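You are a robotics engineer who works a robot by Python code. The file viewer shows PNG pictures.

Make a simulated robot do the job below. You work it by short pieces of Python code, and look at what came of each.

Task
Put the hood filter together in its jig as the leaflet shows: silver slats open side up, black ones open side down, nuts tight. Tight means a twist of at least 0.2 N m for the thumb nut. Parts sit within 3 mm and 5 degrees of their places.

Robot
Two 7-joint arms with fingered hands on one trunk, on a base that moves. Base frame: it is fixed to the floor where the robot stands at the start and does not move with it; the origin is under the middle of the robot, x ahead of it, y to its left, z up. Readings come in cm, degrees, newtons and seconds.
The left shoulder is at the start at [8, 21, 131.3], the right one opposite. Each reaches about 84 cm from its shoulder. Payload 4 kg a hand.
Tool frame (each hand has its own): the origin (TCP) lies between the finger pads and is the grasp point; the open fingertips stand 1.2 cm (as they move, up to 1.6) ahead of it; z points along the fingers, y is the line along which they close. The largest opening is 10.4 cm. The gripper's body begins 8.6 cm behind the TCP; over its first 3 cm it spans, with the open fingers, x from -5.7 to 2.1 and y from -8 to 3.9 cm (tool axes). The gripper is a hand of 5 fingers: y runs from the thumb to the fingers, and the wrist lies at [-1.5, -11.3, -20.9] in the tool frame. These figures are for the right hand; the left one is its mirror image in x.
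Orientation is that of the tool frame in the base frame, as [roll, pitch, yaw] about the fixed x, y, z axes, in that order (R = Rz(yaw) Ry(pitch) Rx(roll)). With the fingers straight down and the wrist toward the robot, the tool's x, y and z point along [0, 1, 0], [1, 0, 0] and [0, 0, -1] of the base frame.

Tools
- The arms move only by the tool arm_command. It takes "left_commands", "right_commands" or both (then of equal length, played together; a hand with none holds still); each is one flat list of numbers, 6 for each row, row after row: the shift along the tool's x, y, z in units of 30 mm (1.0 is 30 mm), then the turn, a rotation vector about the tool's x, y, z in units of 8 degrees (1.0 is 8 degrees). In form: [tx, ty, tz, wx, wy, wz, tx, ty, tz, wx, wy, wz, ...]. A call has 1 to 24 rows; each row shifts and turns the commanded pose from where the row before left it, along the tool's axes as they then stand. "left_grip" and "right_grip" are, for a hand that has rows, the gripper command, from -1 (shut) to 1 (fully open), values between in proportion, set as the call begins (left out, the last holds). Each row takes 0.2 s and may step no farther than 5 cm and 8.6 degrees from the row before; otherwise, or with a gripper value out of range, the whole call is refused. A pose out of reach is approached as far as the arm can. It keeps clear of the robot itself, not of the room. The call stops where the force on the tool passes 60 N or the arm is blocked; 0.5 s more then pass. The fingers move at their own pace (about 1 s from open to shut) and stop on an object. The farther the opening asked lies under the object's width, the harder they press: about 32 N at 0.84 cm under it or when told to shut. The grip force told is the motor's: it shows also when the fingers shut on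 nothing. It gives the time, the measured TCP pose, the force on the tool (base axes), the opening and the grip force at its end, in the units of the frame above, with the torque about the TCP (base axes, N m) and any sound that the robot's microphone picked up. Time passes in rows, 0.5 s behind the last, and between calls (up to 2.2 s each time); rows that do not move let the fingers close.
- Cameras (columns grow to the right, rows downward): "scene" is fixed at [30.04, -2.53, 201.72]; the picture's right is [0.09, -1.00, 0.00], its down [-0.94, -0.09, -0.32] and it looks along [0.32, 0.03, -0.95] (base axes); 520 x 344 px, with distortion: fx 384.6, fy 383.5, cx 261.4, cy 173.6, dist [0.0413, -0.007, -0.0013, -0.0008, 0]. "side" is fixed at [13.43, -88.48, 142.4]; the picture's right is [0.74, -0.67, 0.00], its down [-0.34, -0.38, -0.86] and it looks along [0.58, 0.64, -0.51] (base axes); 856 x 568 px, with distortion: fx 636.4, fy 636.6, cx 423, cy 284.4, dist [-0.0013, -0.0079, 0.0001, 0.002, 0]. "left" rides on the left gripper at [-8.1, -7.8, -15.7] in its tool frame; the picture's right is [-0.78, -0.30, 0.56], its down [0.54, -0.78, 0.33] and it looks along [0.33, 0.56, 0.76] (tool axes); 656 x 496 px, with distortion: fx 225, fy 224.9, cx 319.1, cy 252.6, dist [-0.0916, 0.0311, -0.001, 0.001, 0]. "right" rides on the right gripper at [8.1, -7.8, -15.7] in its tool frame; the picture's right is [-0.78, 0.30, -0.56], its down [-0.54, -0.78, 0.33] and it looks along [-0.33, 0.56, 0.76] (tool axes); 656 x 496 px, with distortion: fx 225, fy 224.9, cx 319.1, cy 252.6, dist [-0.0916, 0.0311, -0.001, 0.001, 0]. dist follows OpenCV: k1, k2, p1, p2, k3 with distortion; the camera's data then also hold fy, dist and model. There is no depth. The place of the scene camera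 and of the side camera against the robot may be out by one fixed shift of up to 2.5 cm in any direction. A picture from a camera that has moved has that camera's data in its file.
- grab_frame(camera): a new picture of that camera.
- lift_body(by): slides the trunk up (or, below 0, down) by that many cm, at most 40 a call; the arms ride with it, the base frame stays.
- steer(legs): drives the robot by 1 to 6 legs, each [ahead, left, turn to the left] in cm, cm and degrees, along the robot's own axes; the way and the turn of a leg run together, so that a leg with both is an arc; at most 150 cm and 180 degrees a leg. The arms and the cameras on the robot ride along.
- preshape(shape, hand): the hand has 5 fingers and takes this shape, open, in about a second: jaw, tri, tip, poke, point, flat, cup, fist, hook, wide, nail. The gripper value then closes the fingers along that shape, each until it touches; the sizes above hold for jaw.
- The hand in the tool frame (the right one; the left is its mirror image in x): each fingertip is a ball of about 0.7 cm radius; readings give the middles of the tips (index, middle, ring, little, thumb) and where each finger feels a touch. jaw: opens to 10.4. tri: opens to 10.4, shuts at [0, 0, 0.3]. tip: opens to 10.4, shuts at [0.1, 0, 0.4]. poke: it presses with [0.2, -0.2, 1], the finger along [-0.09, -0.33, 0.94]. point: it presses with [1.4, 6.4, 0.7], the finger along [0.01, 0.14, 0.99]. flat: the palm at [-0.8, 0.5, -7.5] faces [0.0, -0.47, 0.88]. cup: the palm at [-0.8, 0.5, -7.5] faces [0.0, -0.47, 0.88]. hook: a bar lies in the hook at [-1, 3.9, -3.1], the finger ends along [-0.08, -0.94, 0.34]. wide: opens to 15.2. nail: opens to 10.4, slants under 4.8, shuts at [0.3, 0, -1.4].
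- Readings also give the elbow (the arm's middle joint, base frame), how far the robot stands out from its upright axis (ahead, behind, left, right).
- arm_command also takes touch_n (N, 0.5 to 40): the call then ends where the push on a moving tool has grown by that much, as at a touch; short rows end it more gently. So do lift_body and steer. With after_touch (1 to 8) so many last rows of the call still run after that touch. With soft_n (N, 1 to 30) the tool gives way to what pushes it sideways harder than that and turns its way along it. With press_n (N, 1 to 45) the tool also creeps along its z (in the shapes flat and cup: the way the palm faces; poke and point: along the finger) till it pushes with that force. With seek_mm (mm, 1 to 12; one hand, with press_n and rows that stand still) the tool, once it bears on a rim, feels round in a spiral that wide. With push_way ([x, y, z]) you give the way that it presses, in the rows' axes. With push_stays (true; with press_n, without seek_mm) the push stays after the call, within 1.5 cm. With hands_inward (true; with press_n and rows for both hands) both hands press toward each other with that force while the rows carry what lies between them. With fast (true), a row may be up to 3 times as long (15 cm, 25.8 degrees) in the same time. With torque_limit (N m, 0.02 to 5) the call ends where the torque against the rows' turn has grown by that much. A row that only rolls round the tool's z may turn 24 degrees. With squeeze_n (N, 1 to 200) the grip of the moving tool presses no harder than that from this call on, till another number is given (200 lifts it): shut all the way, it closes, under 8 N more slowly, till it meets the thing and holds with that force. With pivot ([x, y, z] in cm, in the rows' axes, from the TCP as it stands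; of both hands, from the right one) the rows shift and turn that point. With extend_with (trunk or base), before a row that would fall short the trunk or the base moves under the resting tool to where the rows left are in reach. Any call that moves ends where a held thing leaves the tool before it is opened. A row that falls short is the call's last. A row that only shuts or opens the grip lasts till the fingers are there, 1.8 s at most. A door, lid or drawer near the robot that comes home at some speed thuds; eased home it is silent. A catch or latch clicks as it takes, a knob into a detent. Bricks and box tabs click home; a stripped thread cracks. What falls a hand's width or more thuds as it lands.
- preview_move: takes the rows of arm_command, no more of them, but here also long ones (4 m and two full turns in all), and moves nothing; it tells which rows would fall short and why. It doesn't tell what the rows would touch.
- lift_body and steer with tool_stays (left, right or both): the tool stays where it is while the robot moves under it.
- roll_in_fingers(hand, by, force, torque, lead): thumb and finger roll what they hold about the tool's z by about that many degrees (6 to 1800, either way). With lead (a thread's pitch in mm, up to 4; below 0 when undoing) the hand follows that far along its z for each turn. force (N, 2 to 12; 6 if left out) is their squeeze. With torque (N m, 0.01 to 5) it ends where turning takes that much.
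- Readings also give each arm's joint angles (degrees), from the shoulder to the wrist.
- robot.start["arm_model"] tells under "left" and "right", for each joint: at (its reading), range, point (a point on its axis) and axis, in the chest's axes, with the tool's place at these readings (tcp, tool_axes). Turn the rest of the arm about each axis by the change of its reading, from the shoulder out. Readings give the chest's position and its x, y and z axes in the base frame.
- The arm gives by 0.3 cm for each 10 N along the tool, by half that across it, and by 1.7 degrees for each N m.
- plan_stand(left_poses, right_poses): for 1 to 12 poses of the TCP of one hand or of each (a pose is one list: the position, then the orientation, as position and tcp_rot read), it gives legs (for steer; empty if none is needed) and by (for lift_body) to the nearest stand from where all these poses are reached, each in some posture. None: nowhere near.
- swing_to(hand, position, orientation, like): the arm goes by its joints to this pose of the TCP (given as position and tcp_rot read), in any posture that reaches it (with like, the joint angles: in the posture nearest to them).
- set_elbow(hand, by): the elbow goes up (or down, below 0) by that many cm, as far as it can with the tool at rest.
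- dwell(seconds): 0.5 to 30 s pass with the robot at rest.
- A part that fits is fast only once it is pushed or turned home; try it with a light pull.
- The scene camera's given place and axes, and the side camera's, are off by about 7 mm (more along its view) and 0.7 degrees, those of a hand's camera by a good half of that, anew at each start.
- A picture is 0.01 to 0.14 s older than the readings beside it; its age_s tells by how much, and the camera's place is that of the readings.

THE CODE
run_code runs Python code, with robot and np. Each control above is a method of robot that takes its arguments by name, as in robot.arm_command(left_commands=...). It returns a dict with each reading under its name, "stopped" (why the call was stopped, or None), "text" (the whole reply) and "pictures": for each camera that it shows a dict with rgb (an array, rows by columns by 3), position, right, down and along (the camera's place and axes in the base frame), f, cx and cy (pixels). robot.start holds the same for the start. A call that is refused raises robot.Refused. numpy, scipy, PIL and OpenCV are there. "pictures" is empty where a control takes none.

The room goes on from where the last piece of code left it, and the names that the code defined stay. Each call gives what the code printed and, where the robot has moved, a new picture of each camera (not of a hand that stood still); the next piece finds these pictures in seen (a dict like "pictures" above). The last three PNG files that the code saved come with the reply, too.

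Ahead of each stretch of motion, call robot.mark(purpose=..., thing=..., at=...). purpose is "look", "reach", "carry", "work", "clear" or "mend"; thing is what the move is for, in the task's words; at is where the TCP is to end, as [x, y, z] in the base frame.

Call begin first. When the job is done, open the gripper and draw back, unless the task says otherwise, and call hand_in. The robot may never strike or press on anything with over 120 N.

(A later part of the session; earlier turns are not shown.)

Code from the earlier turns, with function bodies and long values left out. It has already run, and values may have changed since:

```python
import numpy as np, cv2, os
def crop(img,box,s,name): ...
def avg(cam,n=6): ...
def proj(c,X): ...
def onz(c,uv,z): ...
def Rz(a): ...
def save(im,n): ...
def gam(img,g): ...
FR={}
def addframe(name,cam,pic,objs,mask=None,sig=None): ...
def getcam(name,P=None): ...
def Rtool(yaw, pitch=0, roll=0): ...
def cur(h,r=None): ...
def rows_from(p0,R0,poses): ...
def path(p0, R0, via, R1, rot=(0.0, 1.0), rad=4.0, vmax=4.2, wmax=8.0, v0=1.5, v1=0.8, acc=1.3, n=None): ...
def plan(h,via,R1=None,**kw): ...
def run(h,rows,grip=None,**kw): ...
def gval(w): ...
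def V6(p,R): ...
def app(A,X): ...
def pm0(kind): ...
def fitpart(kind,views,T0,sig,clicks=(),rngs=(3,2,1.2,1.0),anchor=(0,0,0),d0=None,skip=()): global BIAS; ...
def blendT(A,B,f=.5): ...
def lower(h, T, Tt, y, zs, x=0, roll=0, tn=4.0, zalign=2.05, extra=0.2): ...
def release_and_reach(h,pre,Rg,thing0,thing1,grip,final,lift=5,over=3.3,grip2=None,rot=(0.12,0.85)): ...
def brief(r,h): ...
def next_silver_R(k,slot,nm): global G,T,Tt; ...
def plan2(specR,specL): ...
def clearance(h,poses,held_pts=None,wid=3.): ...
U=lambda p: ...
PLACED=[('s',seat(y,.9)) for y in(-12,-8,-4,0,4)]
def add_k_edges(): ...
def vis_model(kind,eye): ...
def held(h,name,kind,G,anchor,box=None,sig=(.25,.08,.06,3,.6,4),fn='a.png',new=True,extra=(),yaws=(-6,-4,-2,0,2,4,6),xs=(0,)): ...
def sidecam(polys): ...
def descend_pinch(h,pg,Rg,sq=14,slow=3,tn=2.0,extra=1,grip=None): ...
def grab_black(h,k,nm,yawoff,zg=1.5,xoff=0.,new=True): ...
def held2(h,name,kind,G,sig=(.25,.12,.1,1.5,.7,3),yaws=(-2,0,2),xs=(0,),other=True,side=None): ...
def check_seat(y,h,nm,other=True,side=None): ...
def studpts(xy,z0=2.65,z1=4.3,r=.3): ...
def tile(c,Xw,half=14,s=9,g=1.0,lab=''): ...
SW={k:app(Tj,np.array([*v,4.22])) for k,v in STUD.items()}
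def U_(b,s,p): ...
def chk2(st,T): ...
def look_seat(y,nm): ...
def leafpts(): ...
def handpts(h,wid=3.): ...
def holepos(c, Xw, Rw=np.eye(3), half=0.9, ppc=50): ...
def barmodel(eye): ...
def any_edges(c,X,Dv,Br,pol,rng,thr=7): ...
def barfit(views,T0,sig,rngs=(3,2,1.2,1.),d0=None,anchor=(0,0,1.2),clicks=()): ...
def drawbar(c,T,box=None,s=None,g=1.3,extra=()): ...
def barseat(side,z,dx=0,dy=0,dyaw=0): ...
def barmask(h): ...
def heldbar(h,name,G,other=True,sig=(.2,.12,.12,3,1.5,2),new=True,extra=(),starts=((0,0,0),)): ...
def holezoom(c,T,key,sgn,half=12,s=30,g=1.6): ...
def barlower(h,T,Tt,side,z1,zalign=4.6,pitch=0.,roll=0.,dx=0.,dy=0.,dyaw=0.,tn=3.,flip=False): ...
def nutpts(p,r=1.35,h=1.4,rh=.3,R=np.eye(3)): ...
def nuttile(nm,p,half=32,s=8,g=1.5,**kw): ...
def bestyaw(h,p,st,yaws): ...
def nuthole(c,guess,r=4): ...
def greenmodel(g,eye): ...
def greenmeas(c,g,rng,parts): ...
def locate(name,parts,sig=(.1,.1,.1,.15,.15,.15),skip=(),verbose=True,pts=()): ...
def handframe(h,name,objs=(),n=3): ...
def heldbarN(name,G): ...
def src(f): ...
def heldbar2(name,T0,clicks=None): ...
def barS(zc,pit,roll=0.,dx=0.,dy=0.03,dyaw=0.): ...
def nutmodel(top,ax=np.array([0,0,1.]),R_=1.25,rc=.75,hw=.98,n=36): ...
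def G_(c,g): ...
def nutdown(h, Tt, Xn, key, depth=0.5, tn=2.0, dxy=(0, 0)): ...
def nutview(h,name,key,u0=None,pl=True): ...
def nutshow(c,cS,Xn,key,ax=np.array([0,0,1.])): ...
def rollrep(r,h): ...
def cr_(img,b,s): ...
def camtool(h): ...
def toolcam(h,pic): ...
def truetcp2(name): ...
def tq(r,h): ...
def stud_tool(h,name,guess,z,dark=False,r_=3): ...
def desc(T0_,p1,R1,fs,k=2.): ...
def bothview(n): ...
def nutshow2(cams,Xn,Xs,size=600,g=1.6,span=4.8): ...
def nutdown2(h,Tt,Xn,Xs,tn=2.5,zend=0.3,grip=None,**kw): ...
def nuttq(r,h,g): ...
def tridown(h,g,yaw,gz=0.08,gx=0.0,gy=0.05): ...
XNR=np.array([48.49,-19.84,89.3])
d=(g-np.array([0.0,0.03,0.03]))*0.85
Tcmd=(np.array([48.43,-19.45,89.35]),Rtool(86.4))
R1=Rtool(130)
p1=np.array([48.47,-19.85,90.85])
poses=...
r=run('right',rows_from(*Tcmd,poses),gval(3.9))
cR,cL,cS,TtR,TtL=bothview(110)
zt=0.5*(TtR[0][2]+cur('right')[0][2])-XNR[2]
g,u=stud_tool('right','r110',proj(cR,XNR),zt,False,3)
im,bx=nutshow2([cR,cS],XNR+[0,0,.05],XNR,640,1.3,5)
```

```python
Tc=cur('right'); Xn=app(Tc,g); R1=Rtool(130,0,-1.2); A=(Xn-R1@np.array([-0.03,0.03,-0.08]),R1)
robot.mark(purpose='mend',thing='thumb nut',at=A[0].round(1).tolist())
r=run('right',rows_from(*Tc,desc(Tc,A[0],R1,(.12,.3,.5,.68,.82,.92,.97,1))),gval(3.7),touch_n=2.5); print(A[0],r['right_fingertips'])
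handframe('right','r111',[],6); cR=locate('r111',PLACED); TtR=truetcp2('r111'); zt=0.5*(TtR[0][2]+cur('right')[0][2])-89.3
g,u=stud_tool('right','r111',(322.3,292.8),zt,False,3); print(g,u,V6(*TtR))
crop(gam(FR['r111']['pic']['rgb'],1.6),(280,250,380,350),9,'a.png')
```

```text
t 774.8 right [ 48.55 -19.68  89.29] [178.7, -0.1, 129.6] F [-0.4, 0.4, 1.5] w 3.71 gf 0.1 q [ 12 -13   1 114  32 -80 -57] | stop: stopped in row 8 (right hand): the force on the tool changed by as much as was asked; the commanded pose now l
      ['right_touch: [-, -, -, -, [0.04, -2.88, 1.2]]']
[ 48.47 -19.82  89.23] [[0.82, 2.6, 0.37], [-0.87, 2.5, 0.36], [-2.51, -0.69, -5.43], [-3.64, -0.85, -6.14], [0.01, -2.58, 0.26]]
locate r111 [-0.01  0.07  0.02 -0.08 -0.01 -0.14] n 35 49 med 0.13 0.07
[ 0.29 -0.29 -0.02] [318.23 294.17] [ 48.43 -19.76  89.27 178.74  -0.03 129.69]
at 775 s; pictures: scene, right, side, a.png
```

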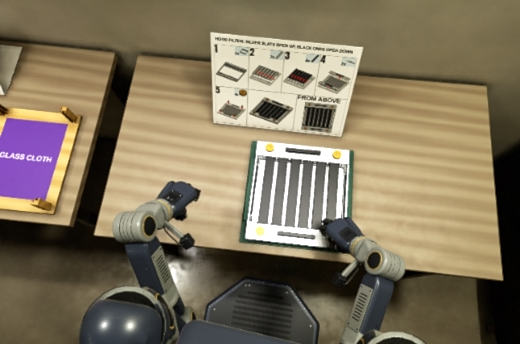

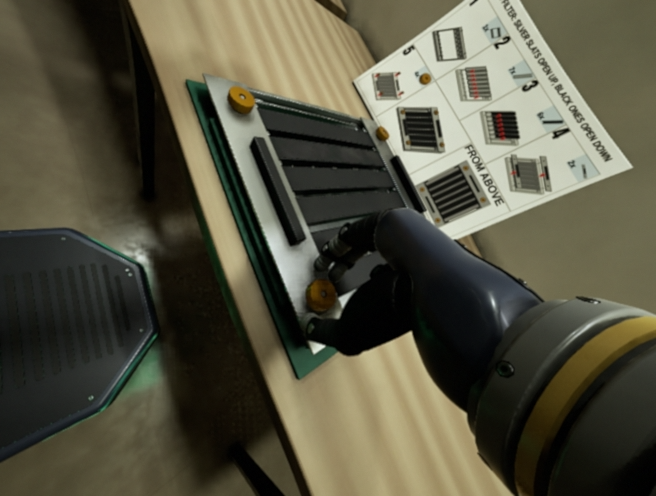

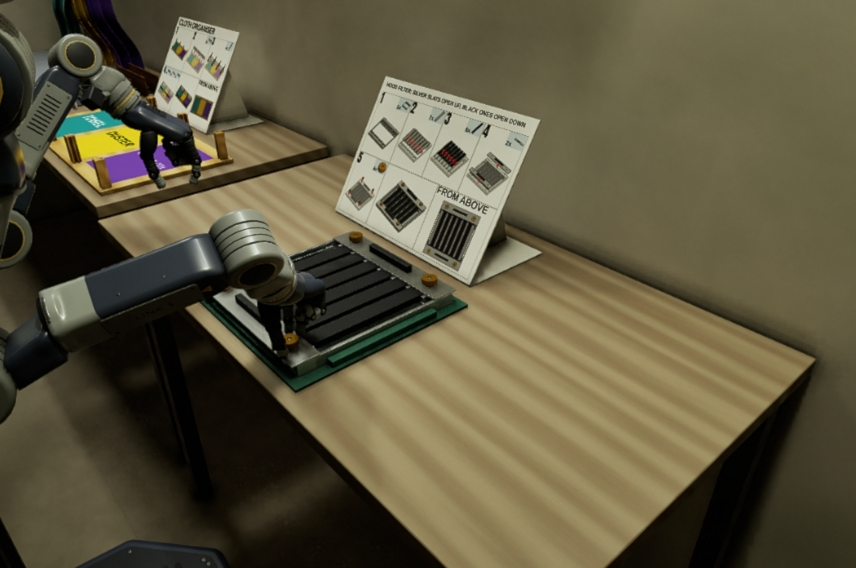

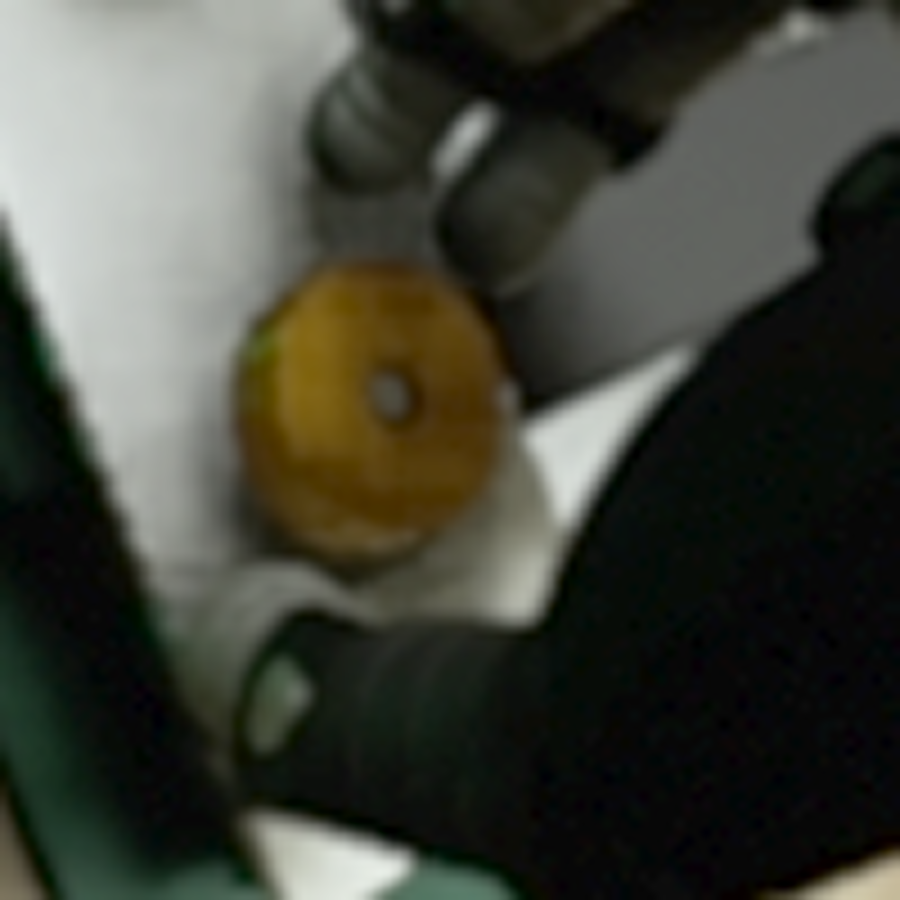

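```python
ct=toolcam('right',FR['r111']['pic']); g=onz(ct,np.array([323.0,293.5]),-0.02); print(g)
robot.mark(purpose='work',thing='thumb nut',at=[48.5,-19.8,89.27])
r=run('right',[0]*6,-1,squeeze_n=24); tq(r,'right'); print(r['right_fingertips'][1])
if r['right_gripper_force']>12:
    lim=float(np.clip(0.265-r['right_wrist_torque'][2]*0.7,0.18,0.28))
    Tc=cur('right'); X=app(Tc,np.array([-0.08,0.02,0.])); poses=[(X+Rz(-a)@(Tc[0]-X),Rz(-a)@Tc[1]) for a in np.arange(1,8)*4.]
    r=run('right',rows_from(*Tc,poses),torque_limit=lim); tq(r,'right'); print(lim,r['right_fingertips'][1])
handframe('right','r112',[],6); nuttq(r,'right',g)
crop(gam(FR['r112']['pic']['rgb'],1.6),(280,250,380,350),9,'a.png')
```

```text
[-0.12 -0.   -0.02]
t 776.1 right [ 48.55 -19.68  89.29] [178.7, -0.1, 129.6] F [-0.9, -0.8, 2.2] w 1.97 gf 23.8 q [ 12 -13   1 114  32 -80 -56] | stop: 
      ['right_mean force: [-0.06, -0.22, 1.75]', 'right_touch: [[0.65, 1.0, 0.38], [-0.57, 1.22, 0.36], -, -, [-0.01, -1.44, 0.54]]']
  rot [178.7, -0.1, 129.6] tq [0.0, 0.06, -0.04] F [-0.9, -0.8, 2.2] tips [0.9, 1.52, 0.38] [-0.1, -1.85, 0.24] touch [[0.65, 1.0, 0.38], [-0.57, 1.22, 0.36], None, None, [-0.01, -1.44, 0.54]] | None
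[-0.86, 1.64, 0.47]
t 778.6 right [ 48.55 -19.48  89.24] [178.6, -0.4, 103.3] F [-3.1, -0.9, 0.7] w 1.52 gf 24.0 q [ 13 -22  -9 120  13 -62 -26] | stop: stopped in row 7 (right hand): the torque grew by the amount asked; the commanded pose is now the measured one
      ['right_touch: [[0.51, 1.02, 0.33], [-0.9, 1.21, 0.32], -, -, [-0.46, -1.21, 0.31]]']
  rot [178.6, -0.4, 103.3] tq [0.0, 0.02, 0.29] F [-3.1, -0.9, 0.7] tips [0.83, 1.2, 0.28] [-0.58, -1.73, 0.11] touch [[0.51, 1.02, 0.33], [-0.9, 1.21, 0.32], None, None, [-0.46, -1.21, 0.31]] | stopped in row 7 (right hand): the torque grew by the amount asked; the commanded pose is now the measured one
0.28 [-1.01, 1.58, 0.45]
  twist on the nut 0.294  F tool [-0.2 -3.2 -0.8]
at 779 s; pictures: scene, right, side, a.png
```

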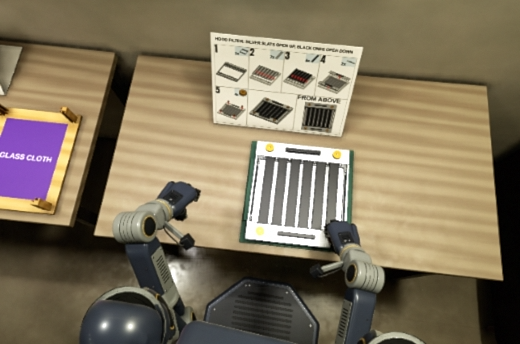

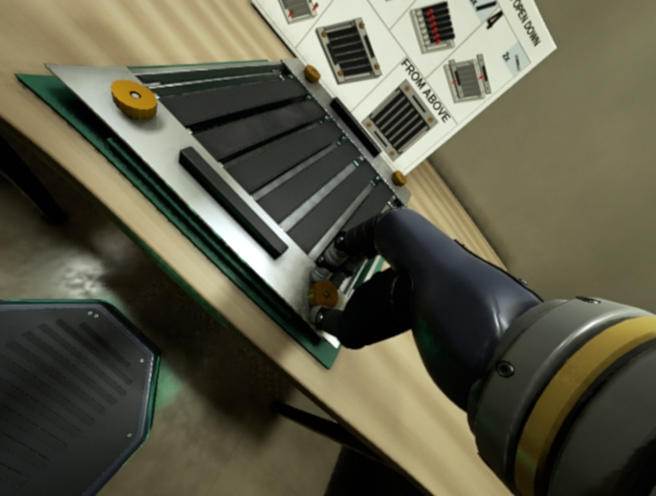

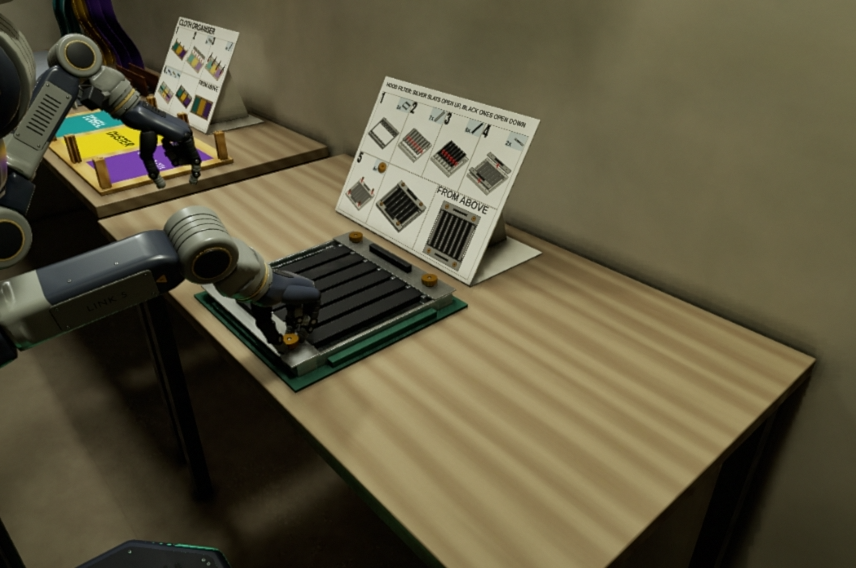

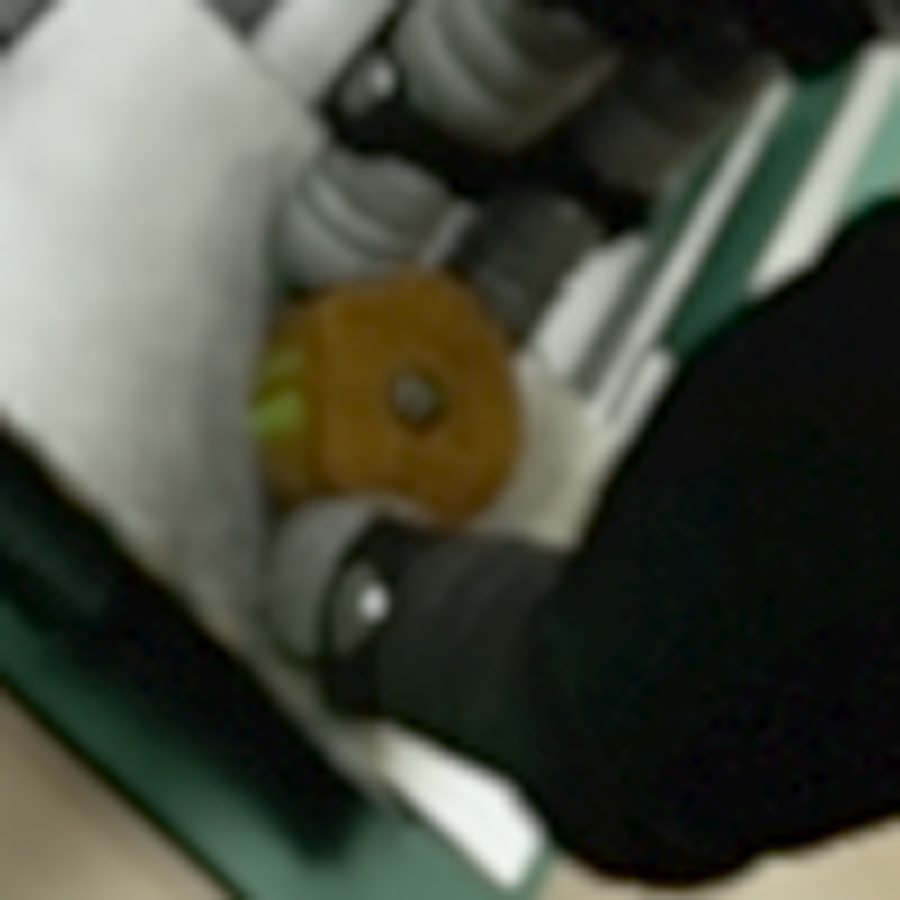

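```python
robot.mark(purpose='clear',thing='thumb nut',at=[52,-36,101])
r=run('right',[0]*6,gval(4.2))
p0,_=cur('right')
r=run('right',plan('right',[p0+[0,0,6.5],np.array([52.,-36,101.])],Rtool(112),rot=(.15,1),rad=3,v0=.8),gval(6))
cR,cL,cS,TtR,TtL=bothview(113)
sc_=avg('scene',10); addframe('c113','scene',sc_,[]); cC=getcam('c113')
crop(gam(sc_['rgb'],0.8),(232,132,362,262),9,'a.png')
crop(gam(cS['rgb'],1.35),(185,220,480,400),5,'b.png')
save(np.hstack([cv2.resize(gam(cL['rgb'],1.2)[0:290,300:656],None,fx=2.6,fy=2.6,interpolation=cv2.INTER_CUBIC),cv2.resize(gam(cR['rgb'],1.3)[0:290,0:356],None,fx=2.6,fy=2.6,interpolation=cv2.INTER_CUBIC)]),'c.png')
```

```text
t 779.9 right [ 48.63 -19.6   89.26] [178.6, -0.5, 102.9] F [0.2, -0.2, 0.0] w 4.25 gf 0.0 q [ 13 -22  -9 120  13 -62 -26] | stop: 
      ['right_mean force: [-0.75, -0.09, 0.33]']
t 782.1 right [ 51.91 -35.97 101.07] [-179.8, 0.1, 112.1] F [0.8, 0.3, 0.3] w 5.78 gf 0.0 q [  29   16   10  113   32 -109  -50] | stop: 
locate r113 [ 0.02  0.1  -0.02  0.06  0.05 -0.14] n 112 84 med 0.16 0.08
locate l113 [-0.19  0.27 -0.18 -0.06  0.12 -0.12] n 114 86 med 0.2 0.15
at 782 s; pictures: scene, right, side, a.png, b.png, c.png
```

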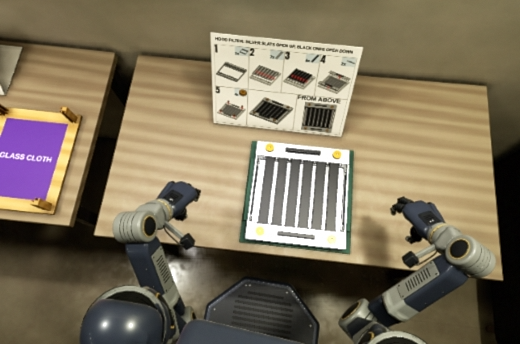

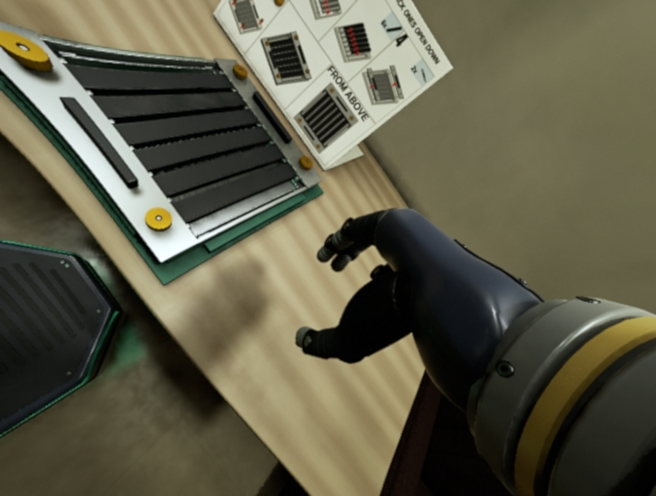

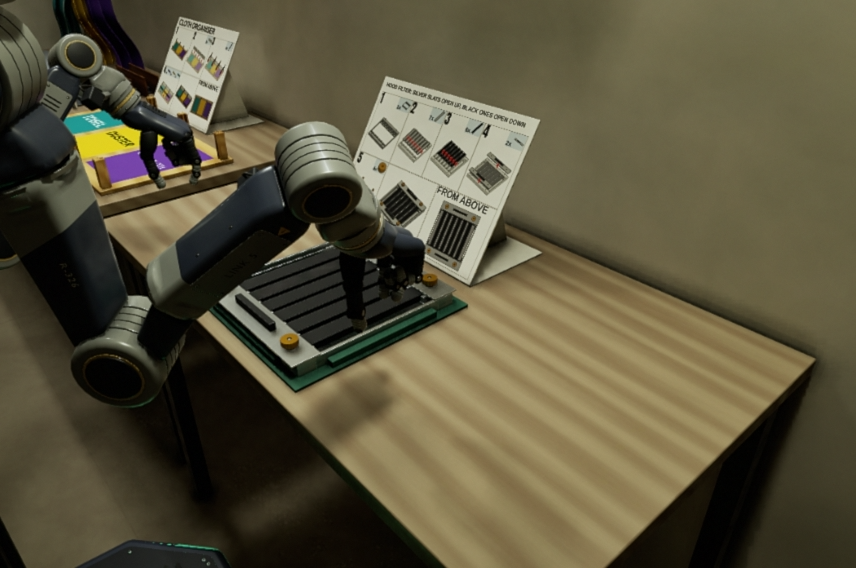

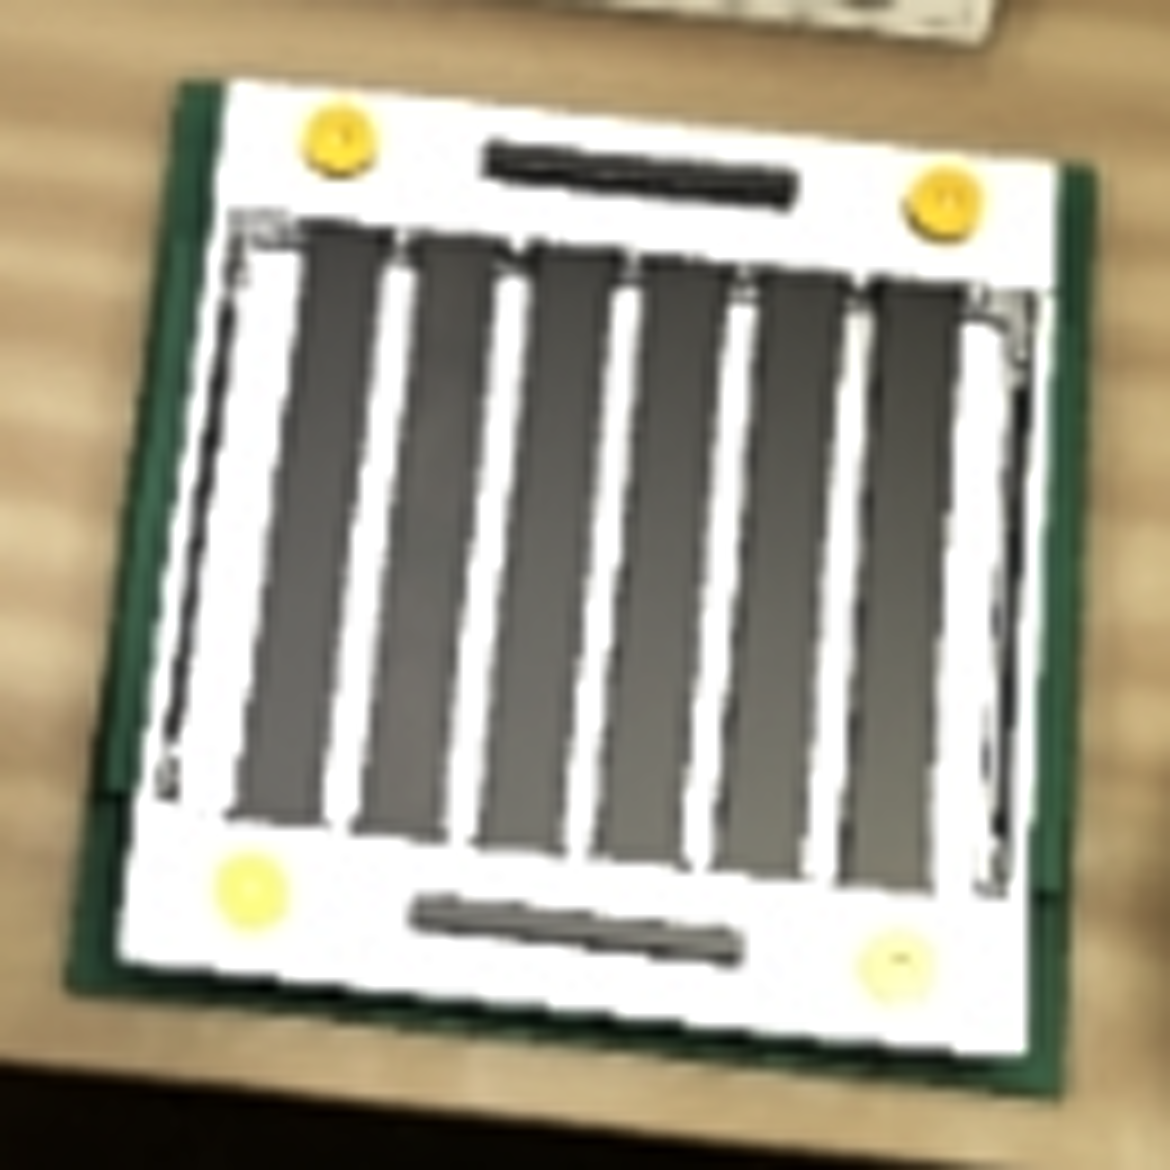

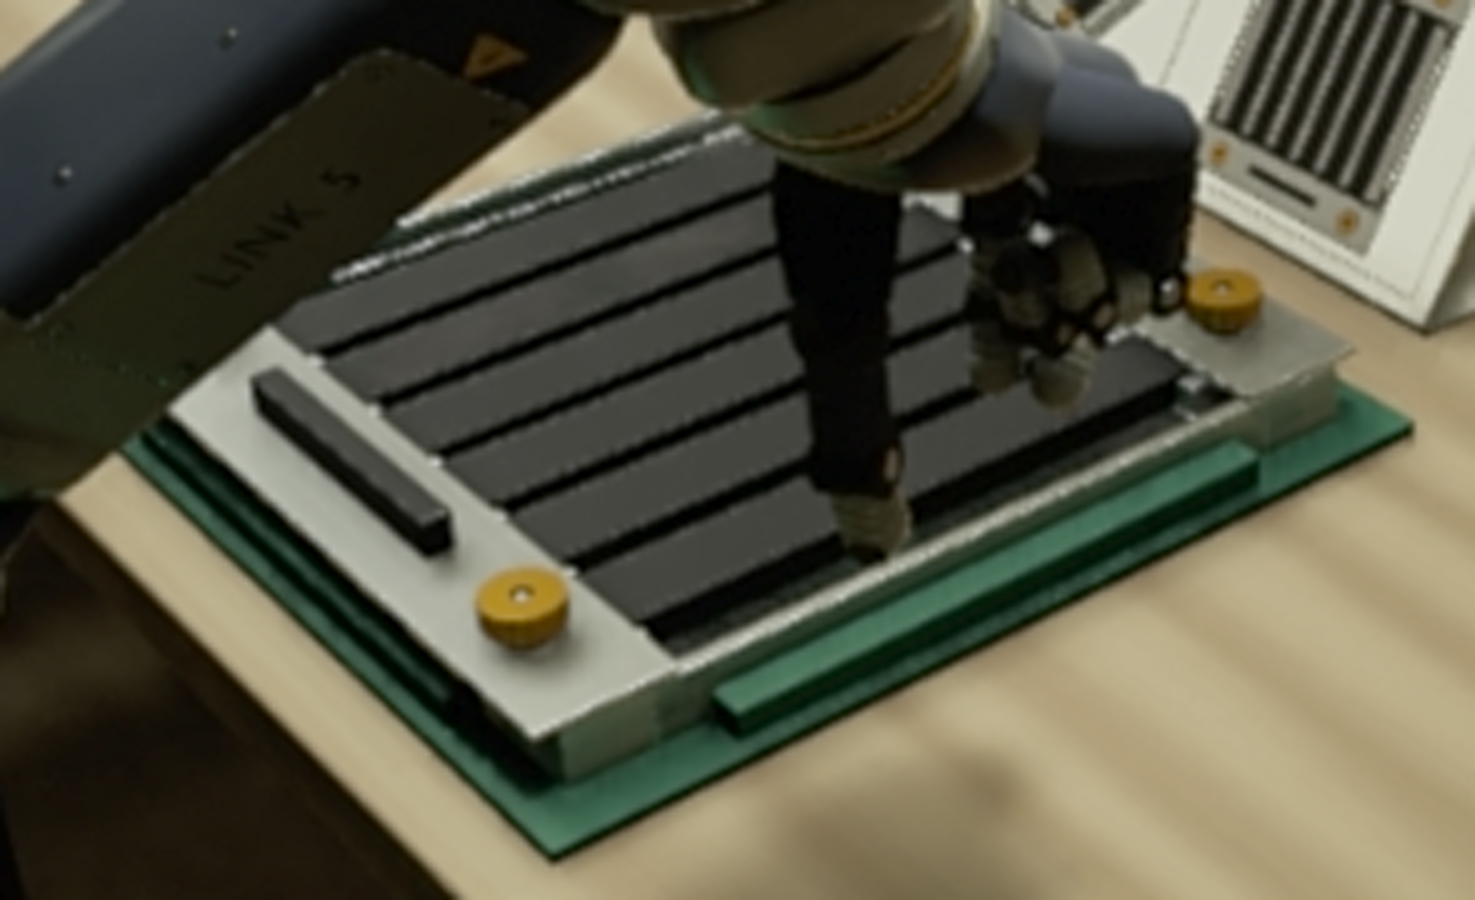

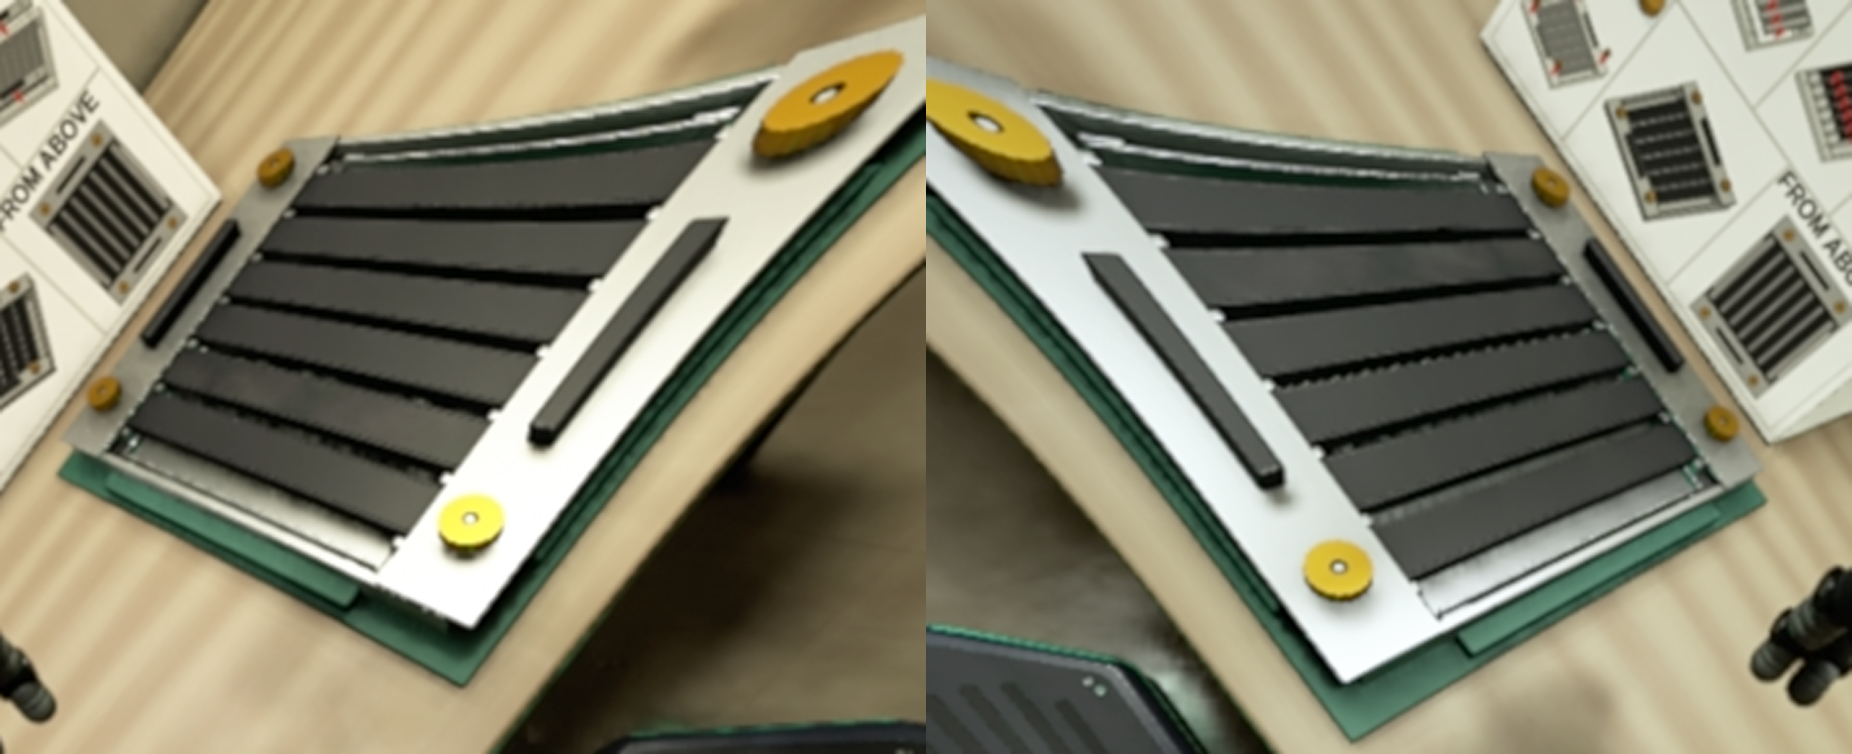

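```python
def ycent(c,X,rad=1.9):
    # centre of the yellow top of a nut, in the plane of its top
    gq=np.arange(-rad,rad,.04); A,B=np.meshgrid(gq,gq,indexing='ij'); W=X+np.stack([A,B,0*A],-1)
    uv=proj(c,W).astype(np.float32); return cv2.remap(gam(c['rgb'],1.3),uv[...,0],uv[...,1],cv2.INTER_CUBIC)
rows=[]
for c in (cL,cR,cS,cC):
    ims=[]
    for k in('NL','NR','FL','FR'):
        im=np.ascontiguousarray(cv2.resize(ycent(c,SW[k]+[0,0,0.08])[::-1,::-1],None,fx=3,fy=3,interpolation=cv2.INTER_CUBIC)); m=im.shape[0]//2
        cv2.circle(im,(m,m),int(.3/.04*3),(255,0,0),1); cv2.drawMarker(im,(m,m),(0,255,0),0,8); cv2.putText(im,k,(4,14),0,.5,(0,0,255),1); ims.append(im)
    rows.append(np.hstack(ims))
save(np.vstack(rows),'a.png')
for side in('N','F'):
    Tb,d,ms,sc=barfit([cR,cL],barseat(side,2.75),(.3,.3,.3,2,2,2),rngs=(2,1.2,1.)); print(side,d[:6].round(2),round(sc))
```

```text
N [-0.05 -0.05 -0.13  0.3   0.28  0.04] 2859
F [ 0.12  0.12 -0.03 -0.36  0.18 -0.35] 1568
at 782 s; pictures: a.png
```

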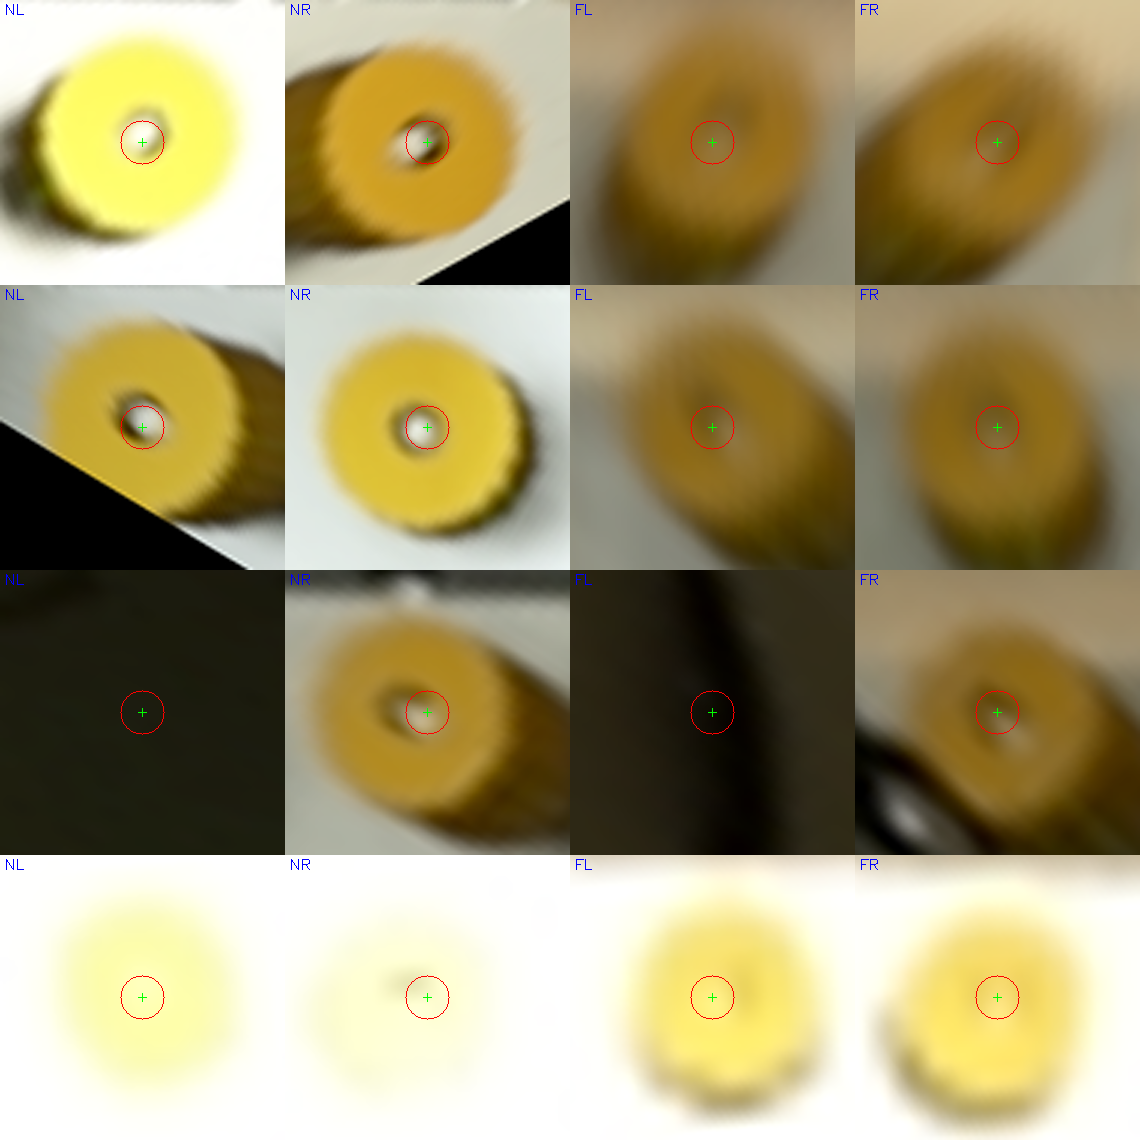

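Request:
hand_in()

```text
Handed in.
```

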